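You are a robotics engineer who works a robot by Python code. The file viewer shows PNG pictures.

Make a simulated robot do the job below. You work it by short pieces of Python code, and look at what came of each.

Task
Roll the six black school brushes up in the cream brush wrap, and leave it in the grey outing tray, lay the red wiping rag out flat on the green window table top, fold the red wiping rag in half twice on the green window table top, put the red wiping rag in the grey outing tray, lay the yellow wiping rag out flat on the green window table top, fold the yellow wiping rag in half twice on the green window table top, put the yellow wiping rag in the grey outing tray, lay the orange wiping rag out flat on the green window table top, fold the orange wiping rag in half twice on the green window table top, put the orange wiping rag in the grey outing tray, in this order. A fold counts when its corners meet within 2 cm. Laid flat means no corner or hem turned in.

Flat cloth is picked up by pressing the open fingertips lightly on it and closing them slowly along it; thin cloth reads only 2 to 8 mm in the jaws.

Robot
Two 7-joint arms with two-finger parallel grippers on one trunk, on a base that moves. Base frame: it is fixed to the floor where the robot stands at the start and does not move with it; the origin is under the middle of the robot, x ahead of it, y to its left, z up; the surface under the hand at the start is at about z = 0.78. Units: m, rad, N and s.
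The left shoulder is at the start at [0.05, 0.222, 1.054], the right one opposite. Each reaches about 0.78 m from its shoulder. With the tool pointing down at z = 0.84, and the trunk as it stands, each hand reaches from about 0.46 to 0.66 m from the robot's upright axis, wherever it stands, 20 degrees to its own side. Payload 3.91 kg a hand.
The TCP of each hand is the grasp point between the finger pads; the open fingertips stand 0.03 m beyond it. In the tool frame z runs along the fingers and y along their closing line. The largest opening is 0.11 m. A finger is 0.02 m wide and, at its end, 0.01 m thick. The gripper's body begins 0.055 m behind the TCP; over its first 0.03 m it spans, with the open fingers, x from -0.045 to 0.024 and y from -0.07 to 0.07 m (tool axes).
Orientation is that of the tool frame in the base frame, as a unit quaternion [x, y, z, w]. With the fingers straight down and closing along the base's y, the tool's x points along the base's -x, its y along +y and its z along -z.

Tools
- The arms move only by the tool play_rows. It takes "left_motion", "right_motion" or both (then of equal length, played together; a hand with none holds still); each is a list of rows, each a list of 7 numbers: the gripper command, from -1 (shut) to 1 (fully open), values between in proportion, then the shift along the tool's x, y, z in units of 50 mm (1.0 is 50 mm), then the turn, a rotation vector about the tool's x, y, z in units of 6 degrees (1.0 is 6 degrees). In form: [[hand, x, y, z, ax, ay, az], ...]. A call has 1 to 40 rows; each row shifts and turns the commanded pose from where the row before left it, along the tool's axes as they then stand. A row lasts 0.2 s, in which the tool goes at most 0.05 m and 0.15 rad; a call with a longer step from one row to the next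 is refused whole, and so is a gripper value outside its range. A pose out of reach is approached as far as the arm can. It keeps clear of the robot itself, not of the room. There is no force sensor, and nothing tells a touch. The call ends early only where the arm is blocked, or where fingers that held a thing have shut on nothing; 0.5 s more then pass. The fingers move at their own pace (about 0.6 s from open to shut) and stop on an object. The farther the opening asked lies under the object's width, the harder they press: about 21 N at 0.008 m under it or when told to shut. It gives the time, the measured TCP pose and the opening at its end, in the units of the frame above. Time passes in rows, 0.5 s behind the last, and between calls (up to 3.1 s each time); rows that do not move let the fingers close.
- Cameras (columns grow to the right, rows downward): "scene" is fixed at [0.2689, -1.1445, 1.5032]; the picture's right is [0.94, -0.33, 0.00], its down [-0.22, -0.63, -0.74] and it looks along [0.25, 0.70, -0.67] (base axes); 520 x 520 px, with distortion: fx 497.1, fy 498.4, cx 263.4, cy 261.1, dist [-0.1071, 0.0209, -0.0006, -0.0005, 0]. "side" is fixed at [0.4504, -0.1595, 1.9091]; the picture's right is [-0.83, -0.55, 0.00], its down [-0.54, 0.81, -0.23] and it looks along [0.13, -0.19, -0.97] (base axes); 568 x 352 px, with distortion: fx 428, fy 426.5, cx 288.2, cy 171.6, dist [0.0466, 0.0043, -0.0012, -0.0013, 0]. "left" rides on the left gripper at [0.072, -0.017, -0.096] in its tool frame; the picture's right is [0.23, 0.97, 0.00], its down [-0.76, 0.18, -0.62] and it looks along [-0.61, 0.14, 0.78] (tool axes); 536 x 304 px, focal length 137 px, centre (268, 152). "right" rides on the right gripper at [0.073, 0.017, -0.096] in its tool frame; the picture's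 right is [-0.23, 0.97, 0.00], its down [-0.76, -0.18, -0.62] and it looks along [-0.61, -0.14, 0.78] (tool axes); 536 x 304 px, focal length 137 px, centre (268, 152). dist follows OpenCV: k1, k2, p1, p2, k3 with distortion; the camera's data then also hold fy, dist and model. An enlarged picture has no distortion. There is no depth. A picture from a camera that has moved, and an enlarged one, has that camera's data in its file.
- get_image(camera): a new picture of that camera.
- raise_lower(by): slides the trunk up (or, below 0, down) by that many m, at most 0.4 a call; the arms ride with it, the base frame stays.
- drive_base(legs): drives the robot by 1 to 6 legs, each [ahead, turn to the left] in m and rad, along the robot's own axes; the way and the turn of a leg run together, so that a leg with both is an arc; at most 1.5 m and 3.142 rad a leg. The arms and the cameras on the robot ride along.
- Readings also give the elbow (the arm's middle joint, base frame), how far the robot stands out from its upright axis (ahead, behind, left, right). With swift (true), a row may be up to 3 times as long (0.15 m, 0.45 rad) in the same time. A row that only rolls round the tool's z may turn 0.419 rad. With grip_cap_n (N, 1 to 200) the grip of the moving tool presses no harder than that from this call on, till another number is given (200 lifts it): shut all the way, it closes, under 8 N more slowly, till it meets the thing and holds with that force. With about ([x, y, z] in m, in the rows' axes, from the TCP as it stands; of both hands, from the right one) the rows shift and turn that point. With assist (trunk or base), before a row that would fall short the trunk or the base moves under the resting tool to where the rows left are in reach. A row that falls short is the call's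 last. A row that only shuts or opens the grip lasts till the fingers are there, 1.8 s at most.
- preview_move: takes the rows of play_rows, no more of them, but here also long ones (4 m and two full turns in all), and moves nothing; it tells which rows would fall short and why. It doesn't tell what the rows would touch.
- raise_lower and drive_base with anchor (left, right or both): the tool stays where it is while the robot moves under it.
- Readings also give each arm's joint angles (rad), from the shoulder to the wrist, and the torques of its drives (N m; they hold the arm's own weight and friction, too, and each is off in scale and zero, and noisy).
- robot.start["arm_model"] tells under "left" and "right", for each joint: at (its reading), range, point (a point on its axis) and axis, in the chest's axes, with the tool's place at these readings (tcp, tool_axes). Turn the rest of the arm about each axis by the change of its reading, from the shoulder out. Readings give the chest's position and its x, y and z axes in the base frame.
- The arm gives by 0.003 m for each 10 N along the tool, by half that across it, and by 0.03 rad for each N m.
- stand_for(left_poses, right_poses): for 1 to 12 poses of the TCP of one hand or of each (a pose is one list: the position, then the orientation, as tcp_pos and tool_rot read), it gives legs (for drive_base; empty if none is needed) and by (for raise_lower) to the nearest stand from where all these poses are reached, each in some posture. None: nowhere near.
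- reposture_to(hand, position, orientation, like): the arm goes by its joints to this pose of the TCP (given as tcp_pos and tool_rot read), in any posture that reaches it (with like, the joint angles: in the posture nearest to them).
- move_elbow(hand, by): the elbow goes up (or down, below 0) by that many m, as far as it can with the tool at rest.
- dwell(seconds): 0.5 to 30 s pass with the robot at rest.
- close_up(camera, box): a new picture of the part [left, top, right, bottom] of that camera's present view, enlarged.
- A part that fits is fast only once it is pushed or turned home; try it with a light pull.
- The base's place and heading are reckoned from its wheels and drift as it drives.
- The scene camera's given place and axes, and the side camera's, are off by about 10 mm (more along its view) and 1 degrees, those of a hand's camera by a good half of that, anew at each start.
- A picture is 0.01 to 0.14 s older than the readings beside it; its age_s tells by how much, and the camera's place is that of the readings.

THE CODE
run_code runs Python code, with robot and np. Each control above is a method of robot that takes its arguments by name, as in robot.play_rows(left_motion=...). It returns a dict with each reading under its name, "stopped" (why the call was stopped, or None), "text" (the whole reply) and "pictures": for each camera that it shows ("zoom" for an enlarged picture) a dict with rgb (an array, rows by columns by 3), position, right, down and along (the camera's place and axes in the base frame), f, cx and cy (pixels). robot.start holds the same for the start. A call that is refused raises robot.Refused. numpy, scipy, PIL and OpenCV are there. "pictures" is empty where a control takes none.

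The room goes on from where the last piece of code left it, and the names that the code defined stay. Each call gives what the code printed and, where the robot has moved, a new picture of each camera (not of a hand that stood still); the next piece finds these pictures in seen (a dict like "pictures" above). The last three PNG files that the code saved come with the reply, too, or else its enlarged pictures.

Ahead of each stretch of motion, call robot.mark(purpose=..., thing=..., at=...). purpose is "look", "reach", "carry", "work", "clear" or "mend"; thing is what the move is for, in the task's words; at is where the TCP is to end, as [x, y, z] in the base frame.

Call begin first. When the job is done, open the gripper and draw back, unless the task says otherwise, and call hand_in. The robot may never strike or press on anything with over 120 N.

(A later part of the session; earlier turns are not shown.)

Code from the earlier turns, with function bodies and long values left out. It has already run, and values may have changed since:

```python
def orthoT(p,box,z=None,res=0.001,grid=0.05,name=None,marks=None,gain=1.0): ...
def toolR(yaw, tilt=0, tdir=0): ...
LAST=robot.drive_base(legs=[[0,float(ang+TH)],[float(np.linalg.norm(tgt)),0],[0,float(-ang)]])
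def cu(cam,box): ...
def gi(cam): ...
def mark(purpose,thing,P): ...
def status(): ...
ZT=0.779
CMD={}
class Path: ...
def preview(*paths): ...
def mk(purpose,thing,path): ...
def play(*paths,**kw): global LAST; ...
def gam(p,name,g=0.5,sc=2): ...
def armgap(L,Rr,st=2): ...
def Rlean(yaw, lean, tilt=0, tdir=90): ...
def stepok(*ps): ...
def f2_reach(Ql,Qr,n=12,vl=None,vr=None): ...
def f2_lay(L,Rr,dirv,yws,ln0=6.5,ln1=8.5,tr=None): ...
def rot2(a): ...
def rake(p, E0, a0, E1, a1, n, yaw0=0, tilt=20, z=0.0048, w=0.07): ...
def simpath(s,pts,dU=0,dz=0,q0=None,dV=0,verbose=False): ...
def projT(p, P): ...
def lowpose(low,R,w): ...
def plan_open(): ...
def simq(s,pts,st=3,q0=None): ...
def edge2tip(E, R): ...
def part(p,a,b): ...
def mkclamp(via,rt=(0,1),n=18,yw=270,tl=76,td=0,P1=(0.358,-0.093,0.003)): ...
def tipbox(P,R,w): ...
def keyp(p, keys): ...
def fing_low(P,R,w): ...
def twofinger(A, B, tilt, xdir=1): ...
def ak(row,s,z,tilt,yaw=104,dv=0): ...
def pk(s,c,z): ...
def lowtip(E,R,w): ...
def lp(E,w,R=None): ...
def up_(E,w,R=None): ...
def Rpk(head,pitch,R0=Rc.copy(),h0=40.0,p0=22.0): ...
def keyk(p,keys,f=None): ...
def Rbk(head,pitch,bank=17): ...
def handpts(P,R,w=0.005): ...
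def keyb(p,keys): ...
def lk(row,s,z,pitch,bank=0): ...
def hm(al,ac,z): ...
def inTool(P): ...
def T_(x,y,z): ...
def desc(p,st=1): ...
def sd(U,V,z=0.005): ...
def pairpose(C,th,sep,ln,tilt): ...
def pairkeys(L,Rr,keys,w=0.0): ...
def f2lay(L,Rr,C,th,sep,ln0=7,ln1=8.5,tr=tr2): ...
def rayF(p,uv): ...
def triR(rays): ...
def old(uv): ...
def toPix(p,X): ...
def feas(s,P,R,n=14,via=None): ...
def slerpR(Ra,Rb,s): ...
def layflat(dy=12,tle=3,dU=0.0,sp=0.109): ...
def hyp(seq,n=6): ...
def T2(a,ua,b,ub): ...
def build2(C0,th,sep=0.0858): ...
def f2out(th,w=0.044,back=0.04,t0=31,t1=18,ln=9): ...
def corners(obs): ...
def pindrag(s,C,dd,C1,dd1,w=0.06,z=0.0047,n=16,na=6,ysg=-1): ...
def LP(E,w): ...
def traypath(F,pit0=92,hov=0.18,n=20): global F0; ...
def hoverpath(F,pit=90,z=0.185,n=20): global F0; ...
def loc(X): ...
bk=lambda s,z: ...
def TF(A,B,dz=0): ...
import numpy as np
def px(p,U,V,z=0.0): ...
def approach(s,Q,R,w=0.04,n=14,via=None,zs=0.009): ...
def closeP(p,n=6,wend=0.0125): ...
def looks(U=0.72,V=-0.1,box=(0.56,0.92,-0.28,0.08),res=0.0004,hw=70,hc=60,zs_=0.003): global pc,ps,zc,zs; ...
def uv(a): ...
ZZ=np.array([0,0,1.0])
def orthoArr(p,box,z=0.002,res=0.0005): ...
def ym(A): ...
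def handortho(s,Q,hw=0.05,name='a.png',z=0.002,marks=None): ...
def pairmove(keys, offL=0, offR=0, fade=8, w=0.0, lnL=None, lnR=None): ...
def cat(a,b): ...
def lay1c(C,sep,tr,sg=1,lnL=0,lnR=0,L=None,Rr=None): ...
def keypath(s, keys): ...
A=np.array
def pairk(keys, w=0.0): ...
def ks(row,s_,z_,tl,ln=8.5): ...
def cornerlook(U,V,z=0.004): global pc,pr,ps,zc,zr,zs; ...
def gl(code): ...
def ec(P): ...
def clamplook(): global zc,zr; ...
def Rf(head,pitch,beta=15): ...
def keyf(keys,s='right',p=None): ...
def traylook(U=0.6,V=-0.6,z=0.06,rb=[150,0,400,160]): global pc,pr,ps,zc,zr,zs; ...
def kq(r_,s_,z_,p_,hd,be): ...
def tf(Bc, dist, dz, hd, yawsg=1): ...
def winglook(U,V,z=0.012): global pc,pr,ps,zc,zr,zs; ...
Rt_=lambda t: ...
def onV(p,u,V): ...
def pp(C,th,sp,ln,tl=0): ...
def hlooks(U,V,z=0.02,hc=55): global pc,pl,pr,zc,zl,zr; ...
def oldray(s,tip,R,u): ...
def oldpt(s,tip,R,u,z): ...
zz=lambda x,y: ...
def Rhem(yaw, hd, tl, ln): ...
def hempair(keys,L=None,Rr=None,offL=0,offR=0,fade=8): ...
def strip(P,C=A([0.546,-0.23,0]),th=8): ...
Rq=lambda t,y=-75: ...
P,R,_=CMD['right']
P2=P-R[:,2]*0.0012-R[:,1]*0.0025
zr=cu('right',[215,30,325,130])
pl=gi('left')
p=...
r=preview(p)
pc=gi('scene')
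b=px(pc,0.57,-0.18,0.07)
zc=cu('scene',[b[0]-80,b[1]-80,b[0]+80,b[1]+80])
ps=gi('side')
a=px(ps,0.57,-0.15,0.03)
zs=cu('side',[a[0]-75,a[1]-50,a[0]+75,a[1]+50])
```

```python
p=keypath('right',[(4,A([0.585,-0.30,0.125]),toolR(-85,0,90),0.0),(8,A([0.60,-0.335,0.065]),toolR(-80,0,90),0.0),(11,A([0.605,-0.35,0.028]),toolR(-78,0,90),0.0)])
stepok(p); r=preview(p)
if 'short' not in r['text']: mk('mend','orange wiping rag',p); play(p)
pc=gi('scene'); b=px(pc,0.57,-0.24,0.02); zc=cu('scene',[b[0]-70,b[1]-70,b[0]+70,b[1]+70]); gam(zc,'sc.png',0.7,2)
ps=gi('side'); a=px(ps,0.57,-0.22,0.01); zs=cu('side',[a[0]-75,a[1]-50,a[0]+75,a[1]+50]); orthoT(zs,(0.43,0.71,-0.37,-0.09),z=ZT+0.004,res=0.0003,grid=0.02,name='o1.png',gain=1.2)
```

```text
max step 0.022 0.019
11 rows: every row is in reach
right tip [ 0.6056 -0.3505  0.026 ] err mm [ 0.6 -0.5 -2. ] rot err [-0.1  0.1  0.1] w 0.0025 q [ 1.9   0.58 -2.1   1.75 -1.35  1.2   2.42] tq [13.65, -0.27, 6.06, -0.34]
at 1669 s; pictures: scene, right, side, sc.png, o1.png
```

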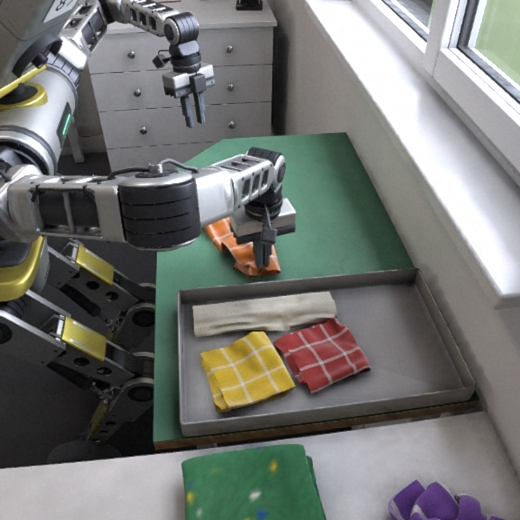

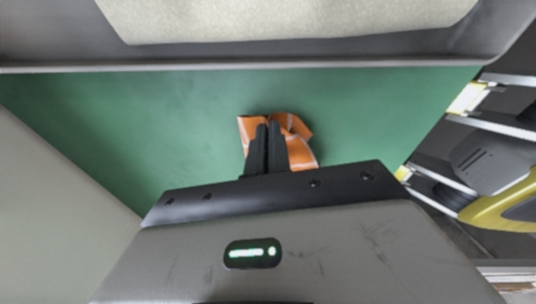

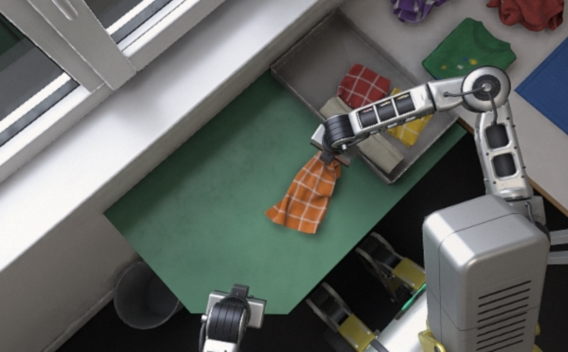

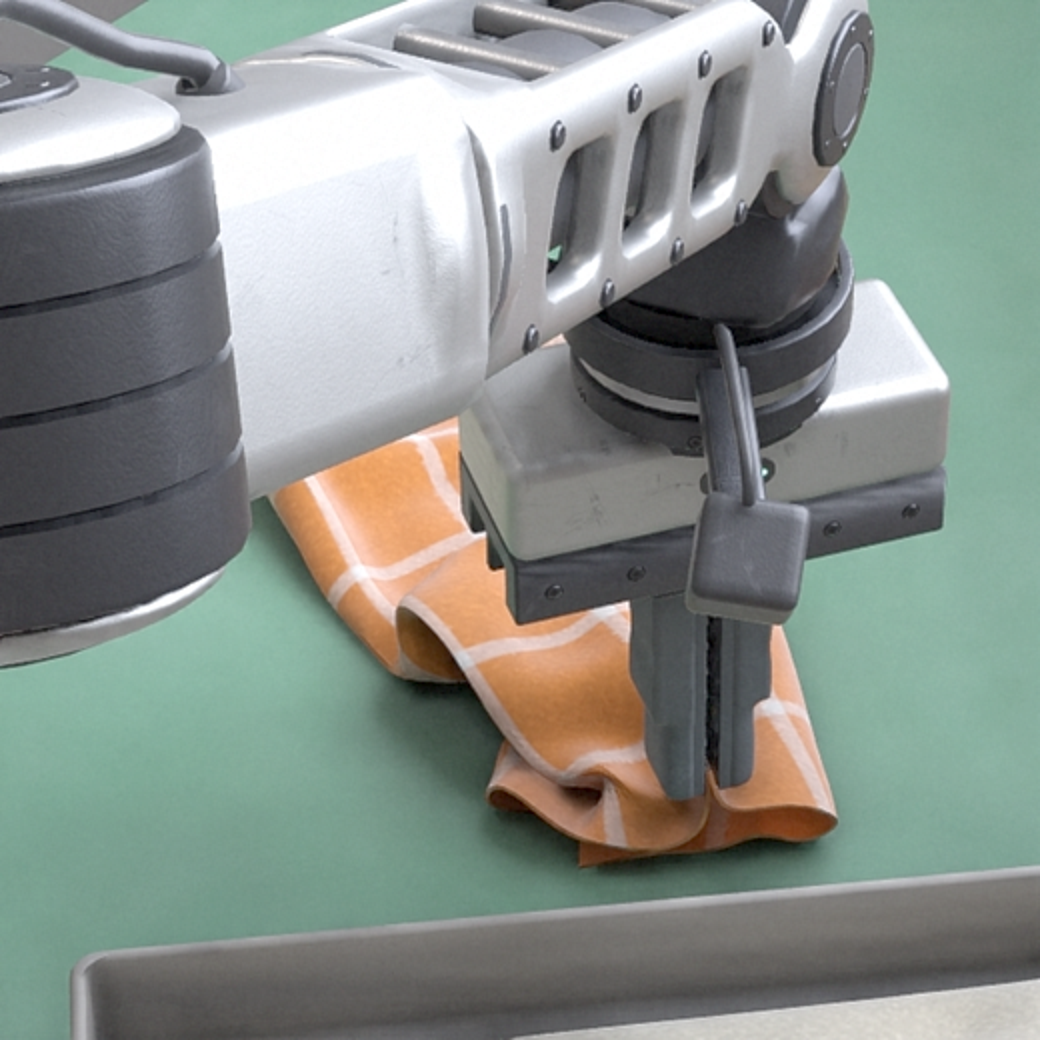

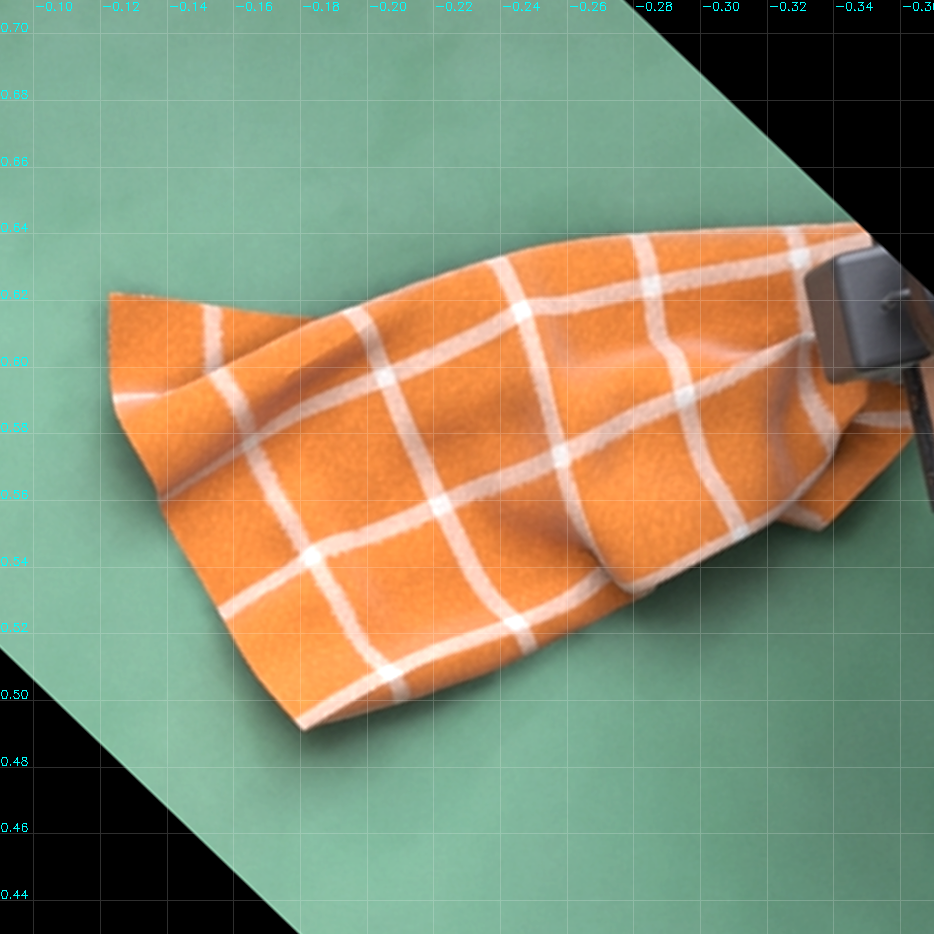

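```python
QL=A([0.6155,-0.144,0]); yL=176
L=keypath('left',[(6,A([0.57,-0.06,0.08]),toolR(152,3,-60),0.026),(12,QL+[0,0,0.02],toolR(yL),0.028)])
stepok(L); armgap(L,Path('right'),3); r=preview(L)
L2=Path('left'); L2.pts=list(L.pts); R2=Path('right'); R2.wait(len(L.pts)-1)
def both(keysL,keysR,L0=None,R0=None):
    sv=dict(CMD)
    if L0 is not None: CMD['left']=L0
    if R0 is not None: CMD['right']=R0
    a=keypath('left',keysL); b=keypath('right',keysR); CMD.update(sv); return a,b
KL=[(5,A([0.60,-0.125,0.07]),toolR(176),0.0),(12,A([0.53,-0.07,0.20]),toolR(182,6,0),0.0),(17,A([0.49,-0.04,0.25]),toolR(188,12,0),0.0)]
KR=[(5,A([0.58,-0.335,0.09]),toolR(-76),0.0),(12,A([0.50,-0.283,0.205]),toolR(-66,4,0),0.0),(17,A([0.46,-0.253,0.245]),toolR(-58,8,0),0.0)]
a,b=both(KL,KR,(QL,toolR(yL),0.0)); L2.pts+=a.pts[1:]; R2.pts+=b.pts[1:]
KL2=[(3,A([0.50,-0.041,0.222]),toolR(188,10,0),0.0),(8,A([0.575,-0.05,0.16]),toolR(186,4,0),0.0),(13,A([0.655,-0.06,0.075]),toolR(184),0.0),(17,A([0.70,-0.066,0.008]),toolR(182),0.0)]
KR2=[(3,A([0.47,-0.254,0.222]),toolR(-60,6,0),0.0),(8,A([0.535,-0.26,0.175]),toolR(-68,2,0),0.0),(13,A([0.595,-0.255,0.135]),toolR(-75),0.0),(17,A([0.615,-0.235,0.125]),toolR(-78),0.0)]
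a2,b2=both(KL2,KR2,a.end,b.end); L2.pts+=a2.pts[1:]; R2.pts+=b2.pts[1:]
armgap(L2,R2,3); print(simpath('right',R2.pts)[1][12::4].round(2)); print(simpath('left',L2.pts)[1][12::4].round(2))
print([round(np.linalg.norm(x[0]-y[0]),3) for x,y in zip(L2.pts[13::2],R2.pts[13::2])])
```

```text
max step 0.08 0.025
(0, 326, (0.21)) (3, 250, (0.19)) (6, 181, (0.17)) (9, 127, (0.14)) (12, 93, (0.16))
[ 1.91  0.28 -2.14  1.58  1.93 -1.12  1.05] [ 1.9   0.58 -2.09  1.75 -1.35  1.2   2.42]
12 rows: every row is in reach
(0, 326, (0.21)) (3, 250, (0.19)) (6, 181, (0.17)) (9, 127, (0.14)) (12, 93, (0.16)) (15, 96, (0.17)) (18, 98, (0.2)) (21, 98, (0.26)) (24, 97, (0.33)) (27, 96, (0.36)) (30, 96, (0.37)) (33, 96, (0.34)) (36, 95, (0.31)) (39, 90, (0.26)) (42, 85, (0.21)) (45, 88, (0.16)) (46, 85, (0.23))
[ 1.8   0.34 -2.16  1.22  1.97 -1.19  0.77] [ 2.02  0.25 -1.94  1.5  -1.11  1.37  2.48]
[[ 1.9   0.58 -2.09  1.75 -1.35  1.2   2.42]
 [ 2.    0.6  -2.04  1.83 -1.27  1.28  2.44]
 [ 2.14  0.59 -1.94  1.94 -1.17  1.37  2.48]
 [ 2.28  0.54 -1.8   2.02 -1.03  1.45  2.53]
 [ 2.37  0.47 -1.7   2.04 -0.96  1.48  2.54]
 [ 2.33  0.45 -1.73  2.05 -0.98  1.45  2.56]
 [ 2.22  0.44 -1.84  1.92 -1.06  1.41  2.52]
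 [ 2.1   0.38 -1.92  1.72 -1.11  1.38  2.48]
 [ 2.03  0.3  -1.94  1.56 -1.12  1.37  2.47]]
[[ 1.91  0.28 -2.14  1.58  1.93 -1.12  1.05]
 [ 1.99  0.35 -2.12  1.66  1.96 -1.17  1.05]
 [ 2.19  0.49 -2.08  1.85  2.02 -1.25  1.13]
 [ 2.41  0.66 -2.03  2.02  2.1  -1.37  1.21]
 [ 2.58  0.79 -1.99  2.14  2.14 -1.45  1.31]
 [ 2.55  0.8  -2.03  2.17  2.1  -1.42  1.34]
 [ 2.35  0.69 -2.1   1.97  2.03 -1.34  1.19]
 [ 2.12  0.54 -2.14  1.67  2.   -1.27  1.02]
 [ 1.9   0.4  -2.15  1.37  1.98 -1.22  0.85]]
[np.float64(0.209), np.float64(0.21), np.float64(0.212), np.float64(0.213), np.float64(0.214), np.float64(0.215), np.float64(0.215), np.float64(0.215), np.float64(0.215), np.float64(0.215), np.float64(0.215), np.float64(0.215), np.float64(0.214), np.float64(0.212), np.float64(0.211), np.float64(0.215), np.float64(0.218)]
at 1669 s; pictures: scene, side
```

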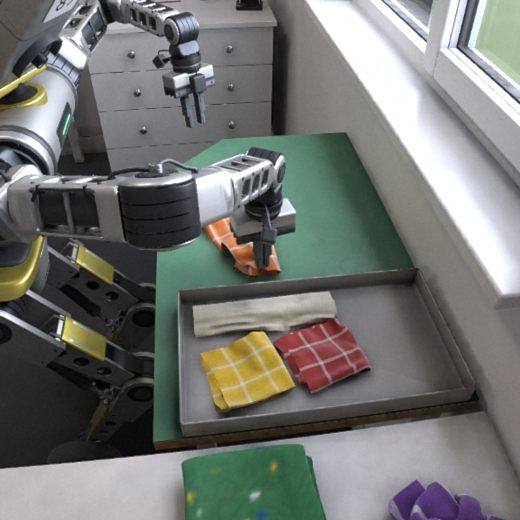

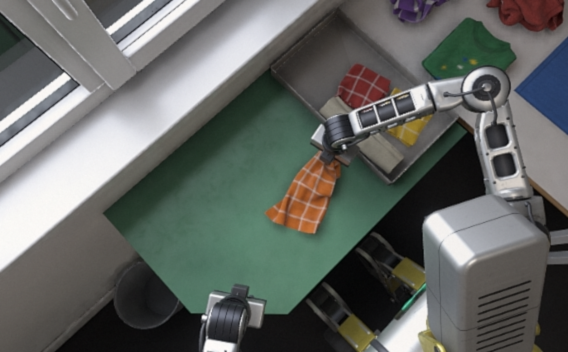

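```python
mk('mend','orange wiping rag',L); play(L)
zl=handortho('left',QL,0.05,'l.png',0.002,marks=[QL])
```

```text
left tip [ 0.6147 -0.1447  0.0185] err mm [-0.8 -0.7 -1.5] rot err [0.1 0.1 0.1] w 0.0279 q [ 1.9   0.28 -2.14  1.58  1.92 -1.12  1.06] tq [12.23, 0.44, 4.69, -1.5]
at 1672 s; pictures: scene, left, side, l.png
```

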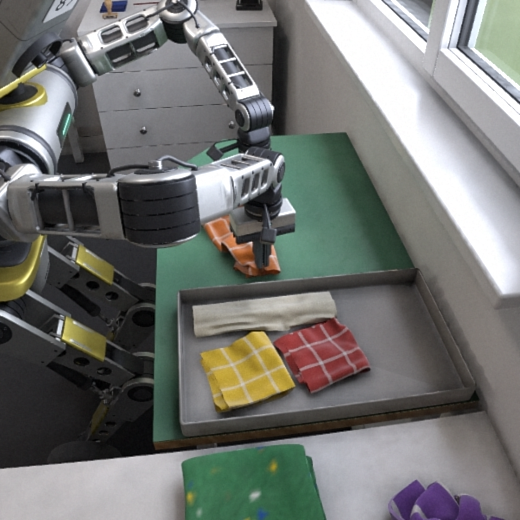

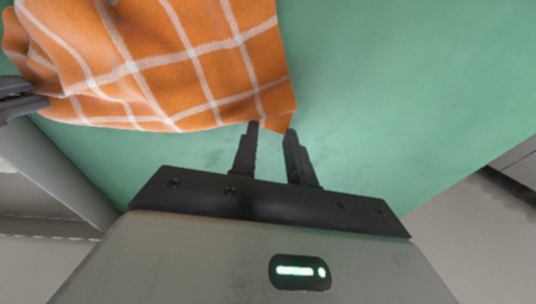

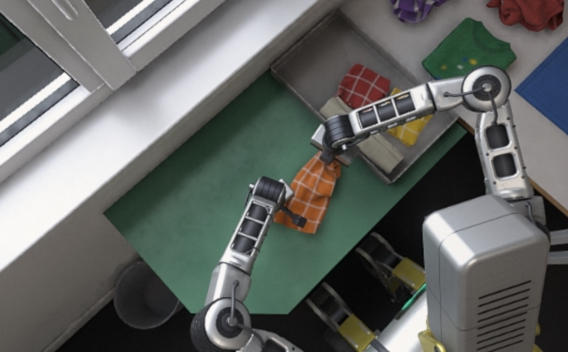

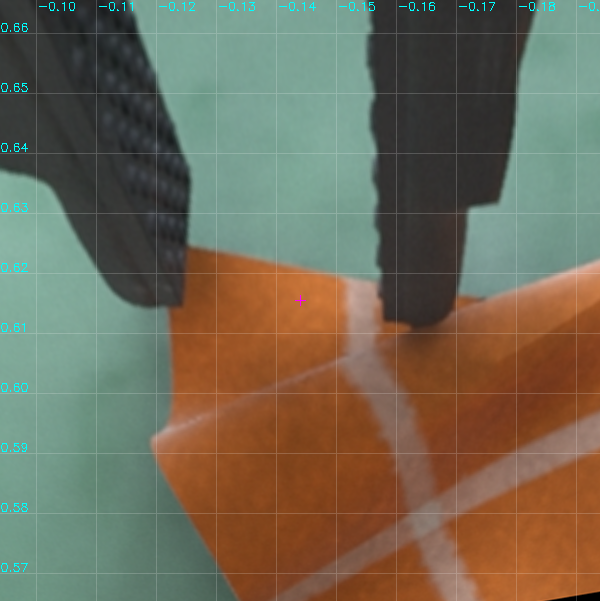

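```python
import inspect
status()
print(KL);print(KR);print(KL2);print(KR2)
```

```text
left tcp [ 0.6148 -0.1448  0.8275] tip [ 0.6147 -0.1447  0.7975] z [-0.  0. -1.] yaw 176.1 w 0.0279 q [ 1.9   0.28 -2.14  1.58  1.92 -1.12  1.06] tq [12.23, 0.44, 4.69, -1.5, -0.24, 0.12, -0.07] elb z 1.137
right tcp [ 0.6052 -0.3504  0.8354] tip [ 0.6052 -0.3504  0.8054] z [-0. -0. -1.] yaw -78.0 w 0.0025 q [ 1.91  0.57 -2.12  1.75 -1.34  1.18  2.41] tq [12.76, -0.1, 5.78, -0.89, -0.05, -0.03, 0.03] elb z 1.13
t 1671.6 stopped None chest [ 0.1572 -0.2047  1.0534]
[(5, array([ 0.6  , -0.125,  0.07 ]), array([[-0.9976,  0.0698,  0.    ],
       [ 0.0698,  0.9976,  0.    ],
       [ 0.    ,  0.    , -1.    ]]), 0.0), (12, array([ 0.53, -0.07,  0.2 ]), array([[-0.9939, -0.0347,  0.1045],
       [-0.0349,  0.9994,  0.    ],
       [-0.1045, -0.0036, -0.9945]]), 0.0), (17, array([ 0.49, -0.04,  0.25]), array([[-0.9686, -0.1361,  0.2079],
       [-0.1392,  0.9903,  0.    ],
       [-0.2059, -0.0289, -0.9781]]), 0.0)]
[(5, array([ 0.58 , -0.335,  0.09 ]), array([[ 0.2419, -0.9703,  0.    ],
       [-0.9703, -0.2419,  0.    ],
       [ 0.    ,  0.    , -1.    ]]), 0.0), (12, array([ 0.5  , -0.283,  0.205]), array([[ 0.4057, -0.9113,  0.0698],
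       [-0.9135, -0.4067,  0.    ],
       [ 0.0284, -0.0637, -0.9976]]), 0.0), (17, array([ 0.46 , -0.253,  0.245]), array([[ 0.5248, -0.8398,  0.1392],
       [-0.848 , -0.5299,  0.    ],
       [ 0.0738, -0.118 , -0.9903]]), 0.0)]
[(3, array([ 0.5  , -0.041,  0.222]), array([[-0.9752, -0.1371,  0.1736],
       [-0.1392,  0.9903,  0.    ],
       [-0.172 , -0.0242, -0.9848]]), 0.0), (8, array([ 0.575, -0.05 ,  0.16 ]), array([[-0.9921, -0.1043,  0.0698],
       [-0.1045,  0.9945,  0.    ],
       [-0.0694, -0.0073, -0.9976]]), 0.0), (13, array([ 0.655, -0.06 ,  0.075]), array([[-0.9976, -0.0698,  0.    ],
       [-0.0698,  0.9976,  0.    ],
       [ 0.    ,  0.    , -1.    ]]), 0.0), (17, array([ 0.7  , -0.066,  0.008]), array([[-0.9994, -0.0349,  0.    ],
       [-0.0349,  0.9994,  0.    ],
       [ 0.    ,  0.    , -1.    ]]), 0.0)]
[(3, array([ 0.47 , -0.254,  0.222]), array([[ 0.4973, -0.8613,  0.1045],
       [-0.866 , -0.5   ,  0.    ],
       [ 0.0523, -0.0905, -0.9945]]), 0.0), (8, array([ 0.535, -0.26 ,  0.175]), array([[ 0.3744, -0.9266,  0.0349],
       [-0.9272, -0.3746,  0.    ],
       [ 0.0131, -0.0324, -0.9994]]), 0.0), (13, array([ 0.595, -0.255,  0.135]), array([[ 0.2588, -0.9659,  0.    ],
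       [-0.9659, -0.2588,  0.    ],
       [ 0.    ,  0.    , -1.    ]]), 0.0), (17, array([ 0.615, -0.235,  0.125]), array([[ 0.2079, -0.9781,  0.    ],
       [-0.9781, -0.2079,  0.    ],
       [ 0.    ,  0.    , -1.    ]]), 0.0)]
at 1672 s; pictures: none, as the robot has not moved
```

```python
p=gi('side'); orthoT(p,(0.38,0.92,-0.70,0.10),z=ZT+0.002,res=0.001,grid=0.05,name='a.png')
handortho('left',QL,0.06,'b.png')
from PIL import Image
Image.fromarray(gi('scene')['rgb']).save('c.png')
```

```text
at 1672 s; pictures: a.png, b.png, c.png
```

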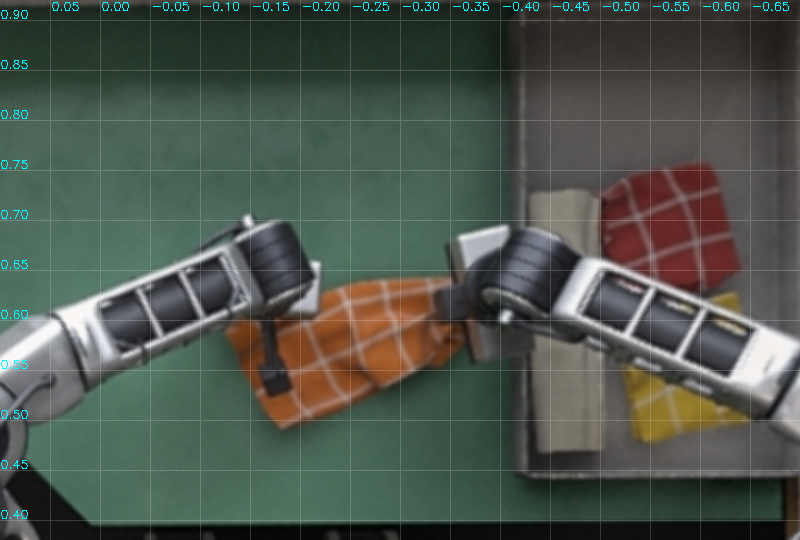

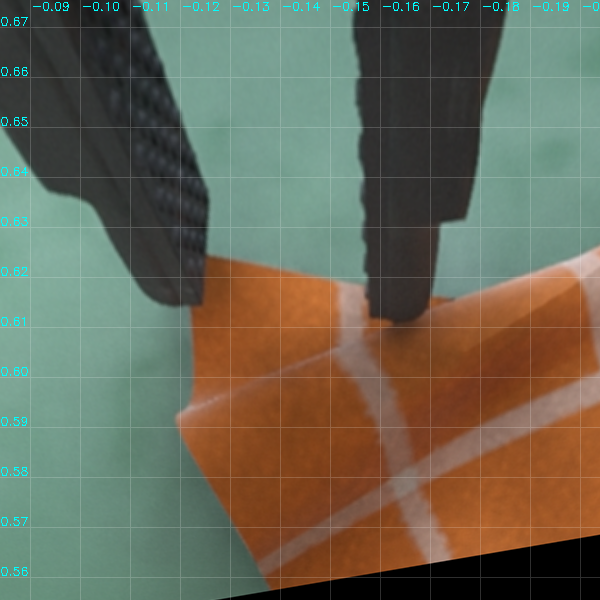

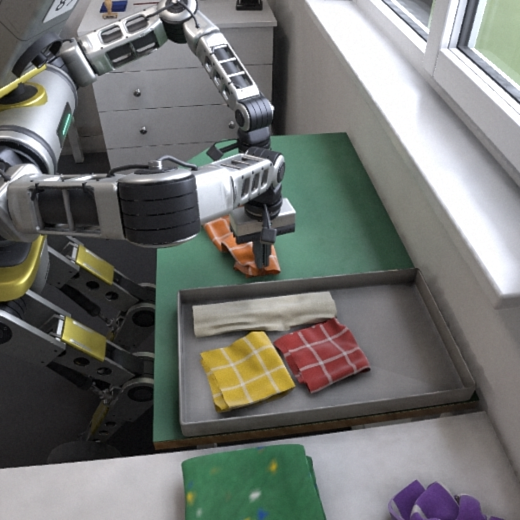

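```python
Q=A([0.617,-0.1435,0]); p=Path('left'); R_=toolR(176)
p.add(Q+ZZ*0.009,R_,0.028).add(Q+ZZ*0.0,R_,0.028).wait(1); closeP(p,5)
mk('reach','orange wiping rag',p); r=play(p); status()
zl=cu('left',[155,45,395,190]); gam(zl,'l.png',0.7,2)
```

```text
left tip [ 0.6165 -0.1451  0.0024] err mm [-0.5 -1.6  2.4] rot err [-0.1 -0.4 -0.2] w 0.005 q [ 1.86  0.27 -2.14  1.57  1.88 -1.09  1.06] tq [9.27, 0.48, 2.74, -0.95]
left tcp [ 0.6163 -0.1451  0.8114] tip [ 0.6165 -0.1451  0.7814] z [ 0.01 -0.   -1.  ] yaw 175.8 w 0.005 q [ 1.86  0.27 -2.14  1.57  1.88 -1.09  1.06] tq [9.27, 0.48, 2.74, -0.95, -0.22, -0.15, -0.13] elb z 1.127
right tcp [ 0.6049 -0.3505  0.8357] tip [ 0.6049 -0.3506  0.8057] z [ 0. -0. -1.] yaw -78.0 w 0.0025 q [ 1.91  0.57 -2.12  1.75 -1.34  1.18  2.41] tq [13.07, -0.56, 5.86, -0.99, -0.12, -0.02, 0.07] elb z 1.13
t 1678.8 stopped None chest [ 0.1567 -0.2048  1.0534]
at 1679 s; pictures: scene, left, side, l.png
```

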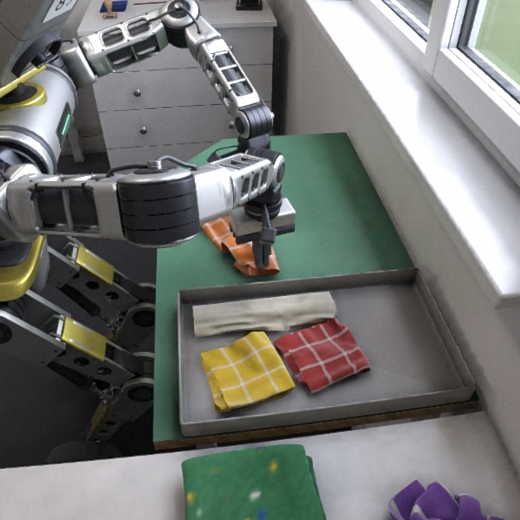

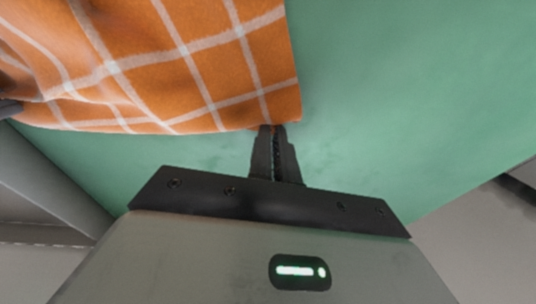

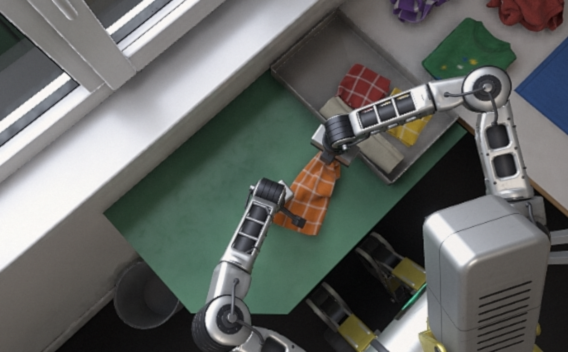

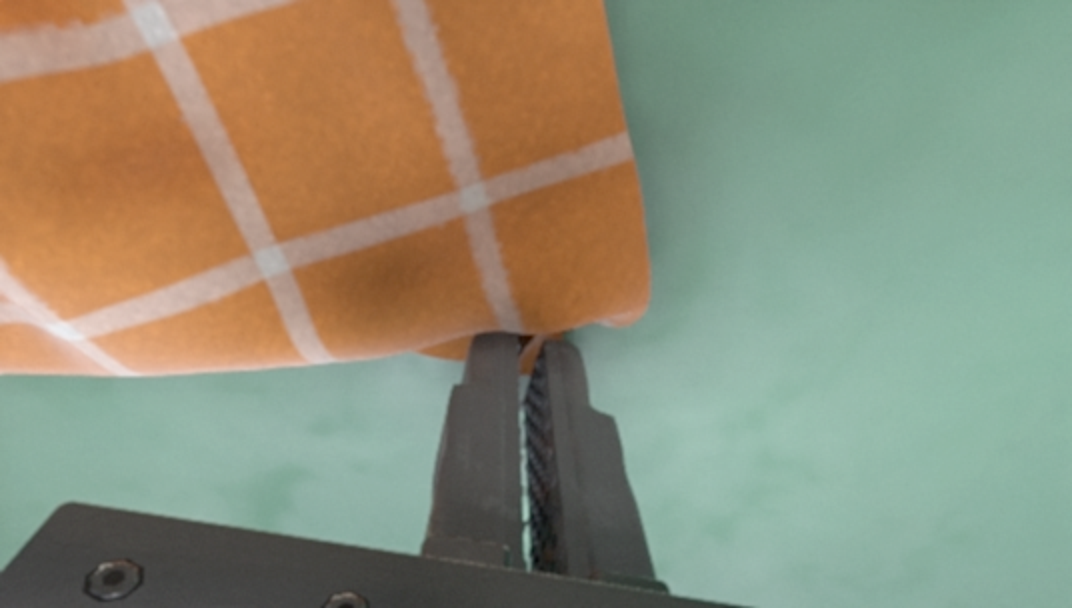

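```python
L,Rr=both(KL,KR)
print(stepok(L),stepok(Rr))
mark('mend','orange wiping rag',L.pts[-1][0]) if False else None
```

```text
max step 0.03 0.025
max step 0.031 0.024
True True
at 1679 s; pictures: none, as the robot has not moved
```

```python
mk('mend','orange wiping rag',L); play(L,Rr); status()
hlooks(0.48,-0.15,0.15,90)
```

```text
left tip [ 0.4889 -0.041   0.2486] err mm [-1.1 -1.  -1.4] rot err [ 0.1  0.2 -0.1] w 0.0019 q [ 2.59  0.82 -1.96  2.17  2.15 -1.48  1.35] tq [6.34, -2.46, 3.81, -3.94]
right tip [ 0.4603 -0.2532  0.2432] err mm [ 0.3 -0.2 -1.8] rot err [ 0.  -0.   0.2] w 0.0025 q [ 2.39  0.46 -1.69  2.05 -0.94  1.47  2.53] tq [8.28, 1.22, 4.71, -3.17]
left tcp [ 0.4828 -0.041   1.057 ] tip [ 0.4889 -0.041   1.0276] z [ 0.2   0.   -0.98] yaw -172.0 w 0.0019 q [ 2.59  0.82 -1.96  2.17  2.15 -1.48  1.35] tq [6.34, -2.46, 3.81, -3.94, -0.34, 0.05, -0.12] elb z 1.234
right tcp [ 0.4561 -0.2532  1.0519] tip [ 0.4603 -0.2532  1.0222] z [ 0.14  0.   -0.99] yaw -58.1 w 0.0025 q [ 2.39  0.46 -1.69  2.05 -0.94  1.47  2.53] tq [8.28, 1.22, 4.71, -3.17, -0.27, -0.08, 0.04] elb z 1.253
t 1682.8 stopped None chest [ 0.1572 -0.2047  1.053 ]
at 1684 s; pictures: scene, right, left, side, l.png, r.png, sc.png
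```

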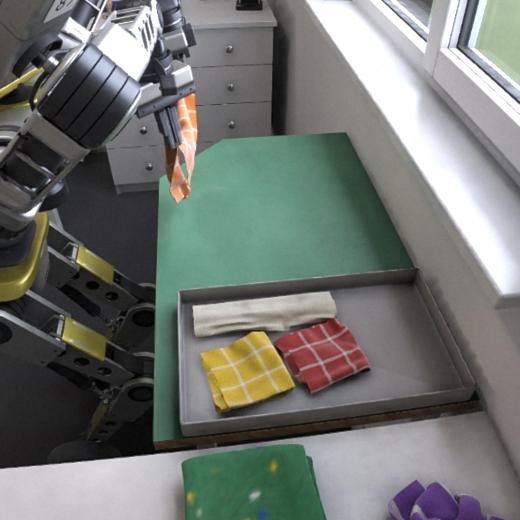

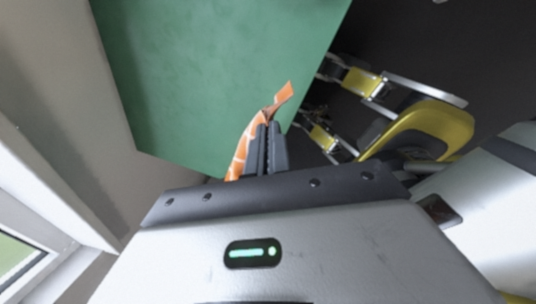

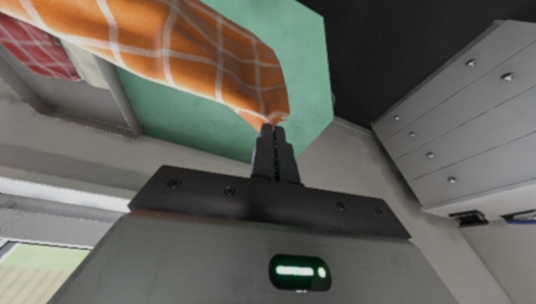

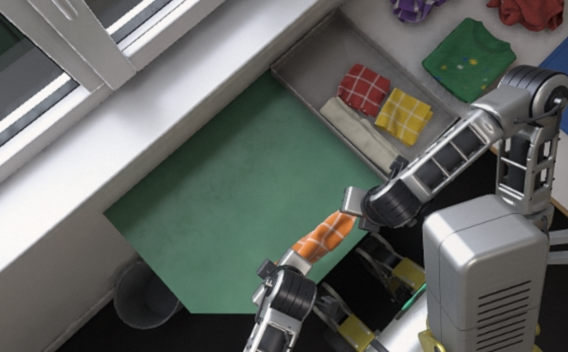

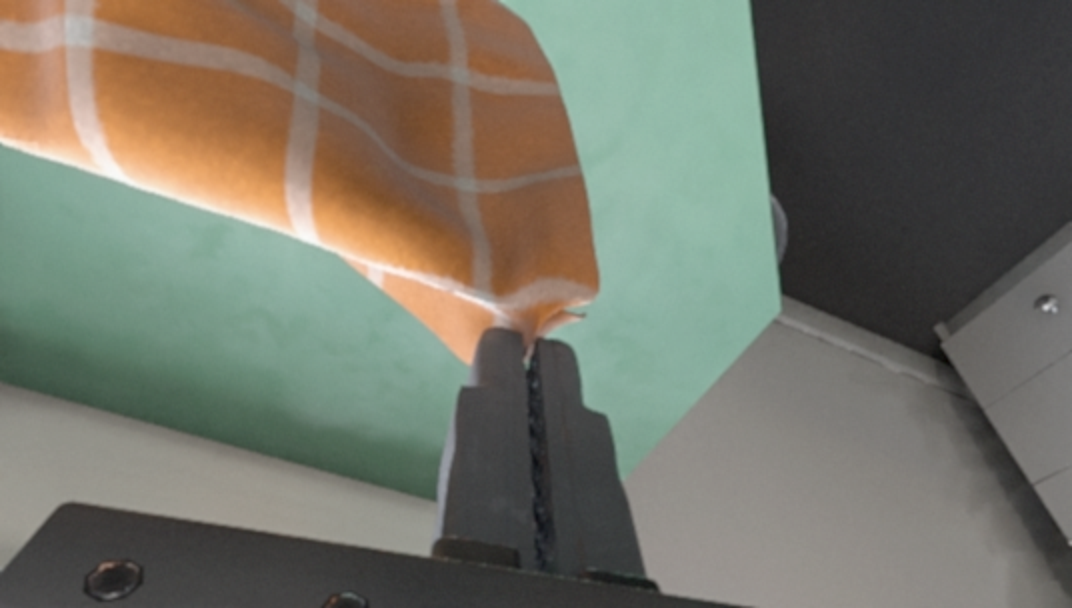

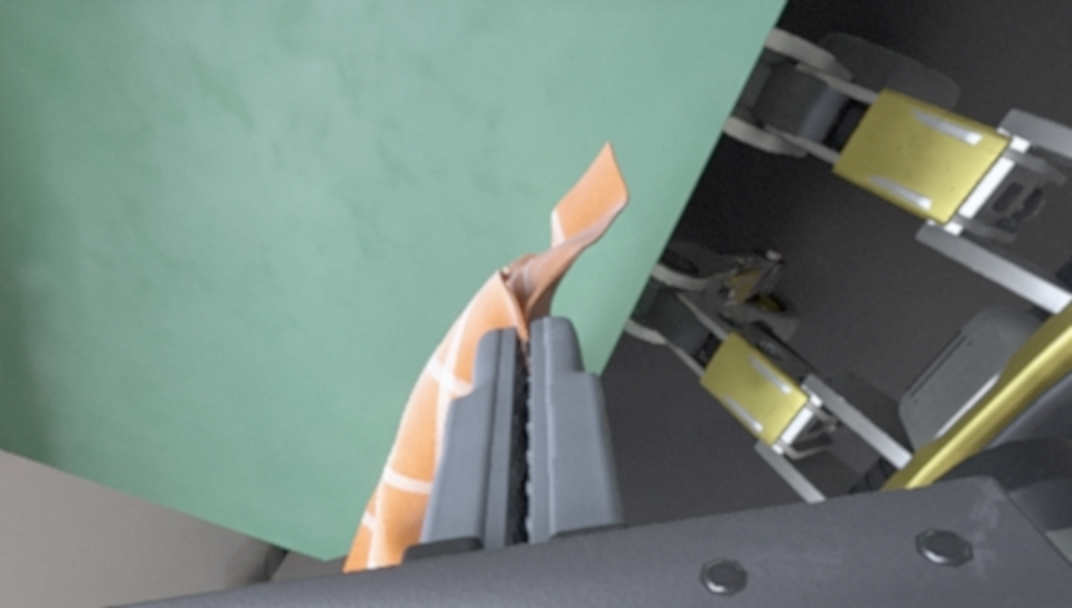

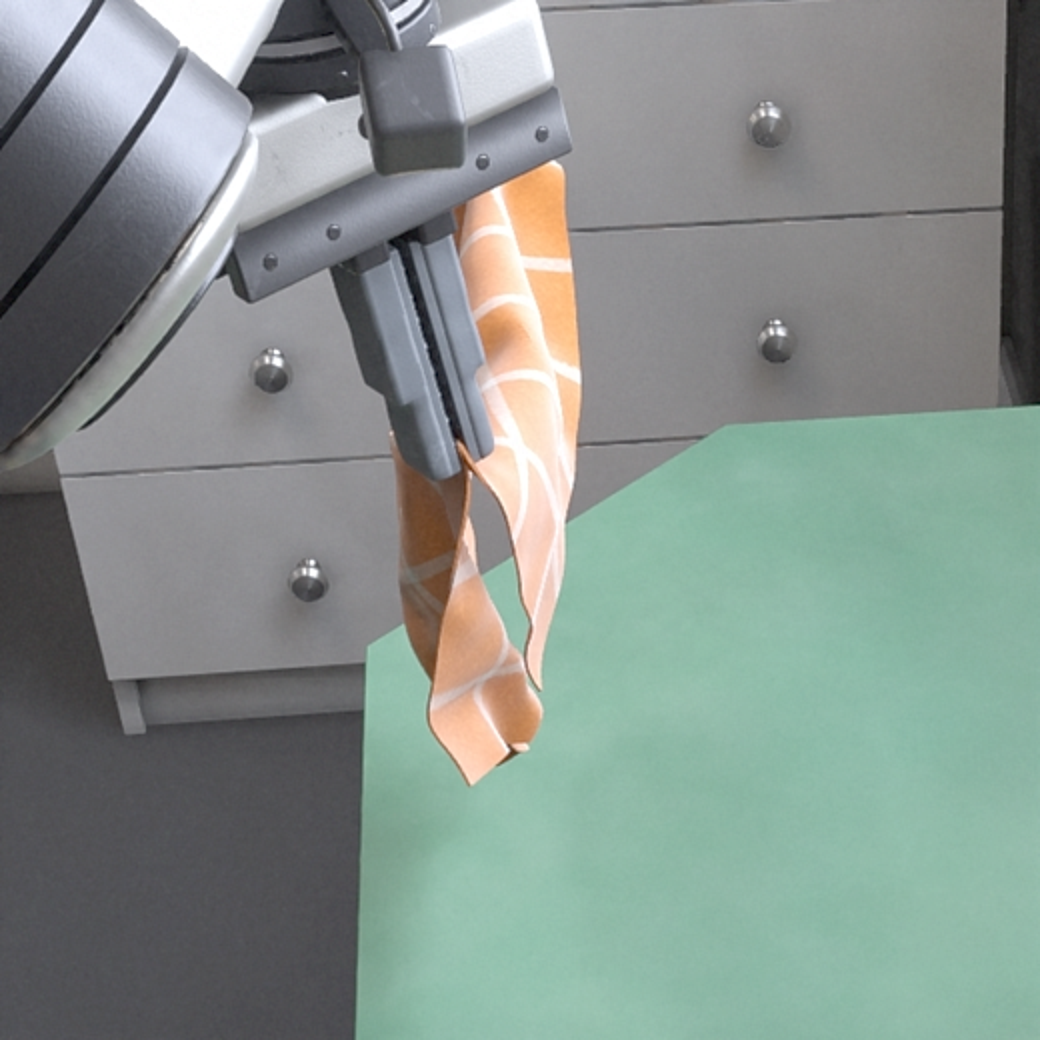

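```python
L,Rr=both(KL2,KR2); print(stepok(L),stepok(Rr))
mk('mend','orange wiping rag',L); play(L,Rr); status()
p=gi('side'); orthoT(p,(0.38,0.85,-0.45,0.10),z=ZT+0.002,res=0.0007,grid=0.05,name='a.png')
pc=gi('scene'); b=px(pc,0.6,-0.17,0.04); zc=cu('scene',[b[0]-75,b[1]-75,b[0]+75,b[1]+75]); gam(zc,'sc.png',0.7,2)
```

```text
max step 0.022 0.025
max step 0.031 0.019
True True
left tip [ 0.6993 -0.0668  0.0066] err mm [-0.7 -0.8 -1.4] rot err [-0.2 -0.3  0.2] w 0.0019 q [ 1.8   0.34 -2.16  1.23  1.97 -1.18  0.78] tq [13.69, -0.13, 4.36, -1.75]
right tip [ 0.6153 -0.2352  0.123 ] err mm [ 0.3 -0.2 -2. ] rot err [-0.1  0.1  0.1] w 0.0025 q [ 2.01  0.25 -1.95  1.5  -1.11  1.37  2.48] tq [13.37, 1.13, 5.55, -1.62]
left tcp [ 0.6991 -0.0667  0.8156] tip [ 0.6993 -0.0668  0.7856] z [ 0. -0. -1.] yaw -177.8 w 0.0019 q [ 1.8   0.34 -2.16  1.23  1.97 -1.18  0.78] tq [13.69, -0.13, 4.36, -1.75, -0.29, 0.1, -0.12] elb z 1.107
right tcp [ 0.6153 -0.2351  0.932 ] tip [ 0.6153 -0.2352  0.902 ] z [-0. -0. -1.] yaw -77.9 w 0.0025 q [ 2.01  0.25 -1.95  1.5  -1.11  1.37  2.48] tq [13.37, 1.13, 5.55, -1.62, -0.15, -0.08, 0.18] elb z 1.171
t 1687.6 stopped None chest [ 0.1571 -0.2046  1.0525]
at 1688 s; pictures: scene, right, left, side, a.png, sc.png
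```

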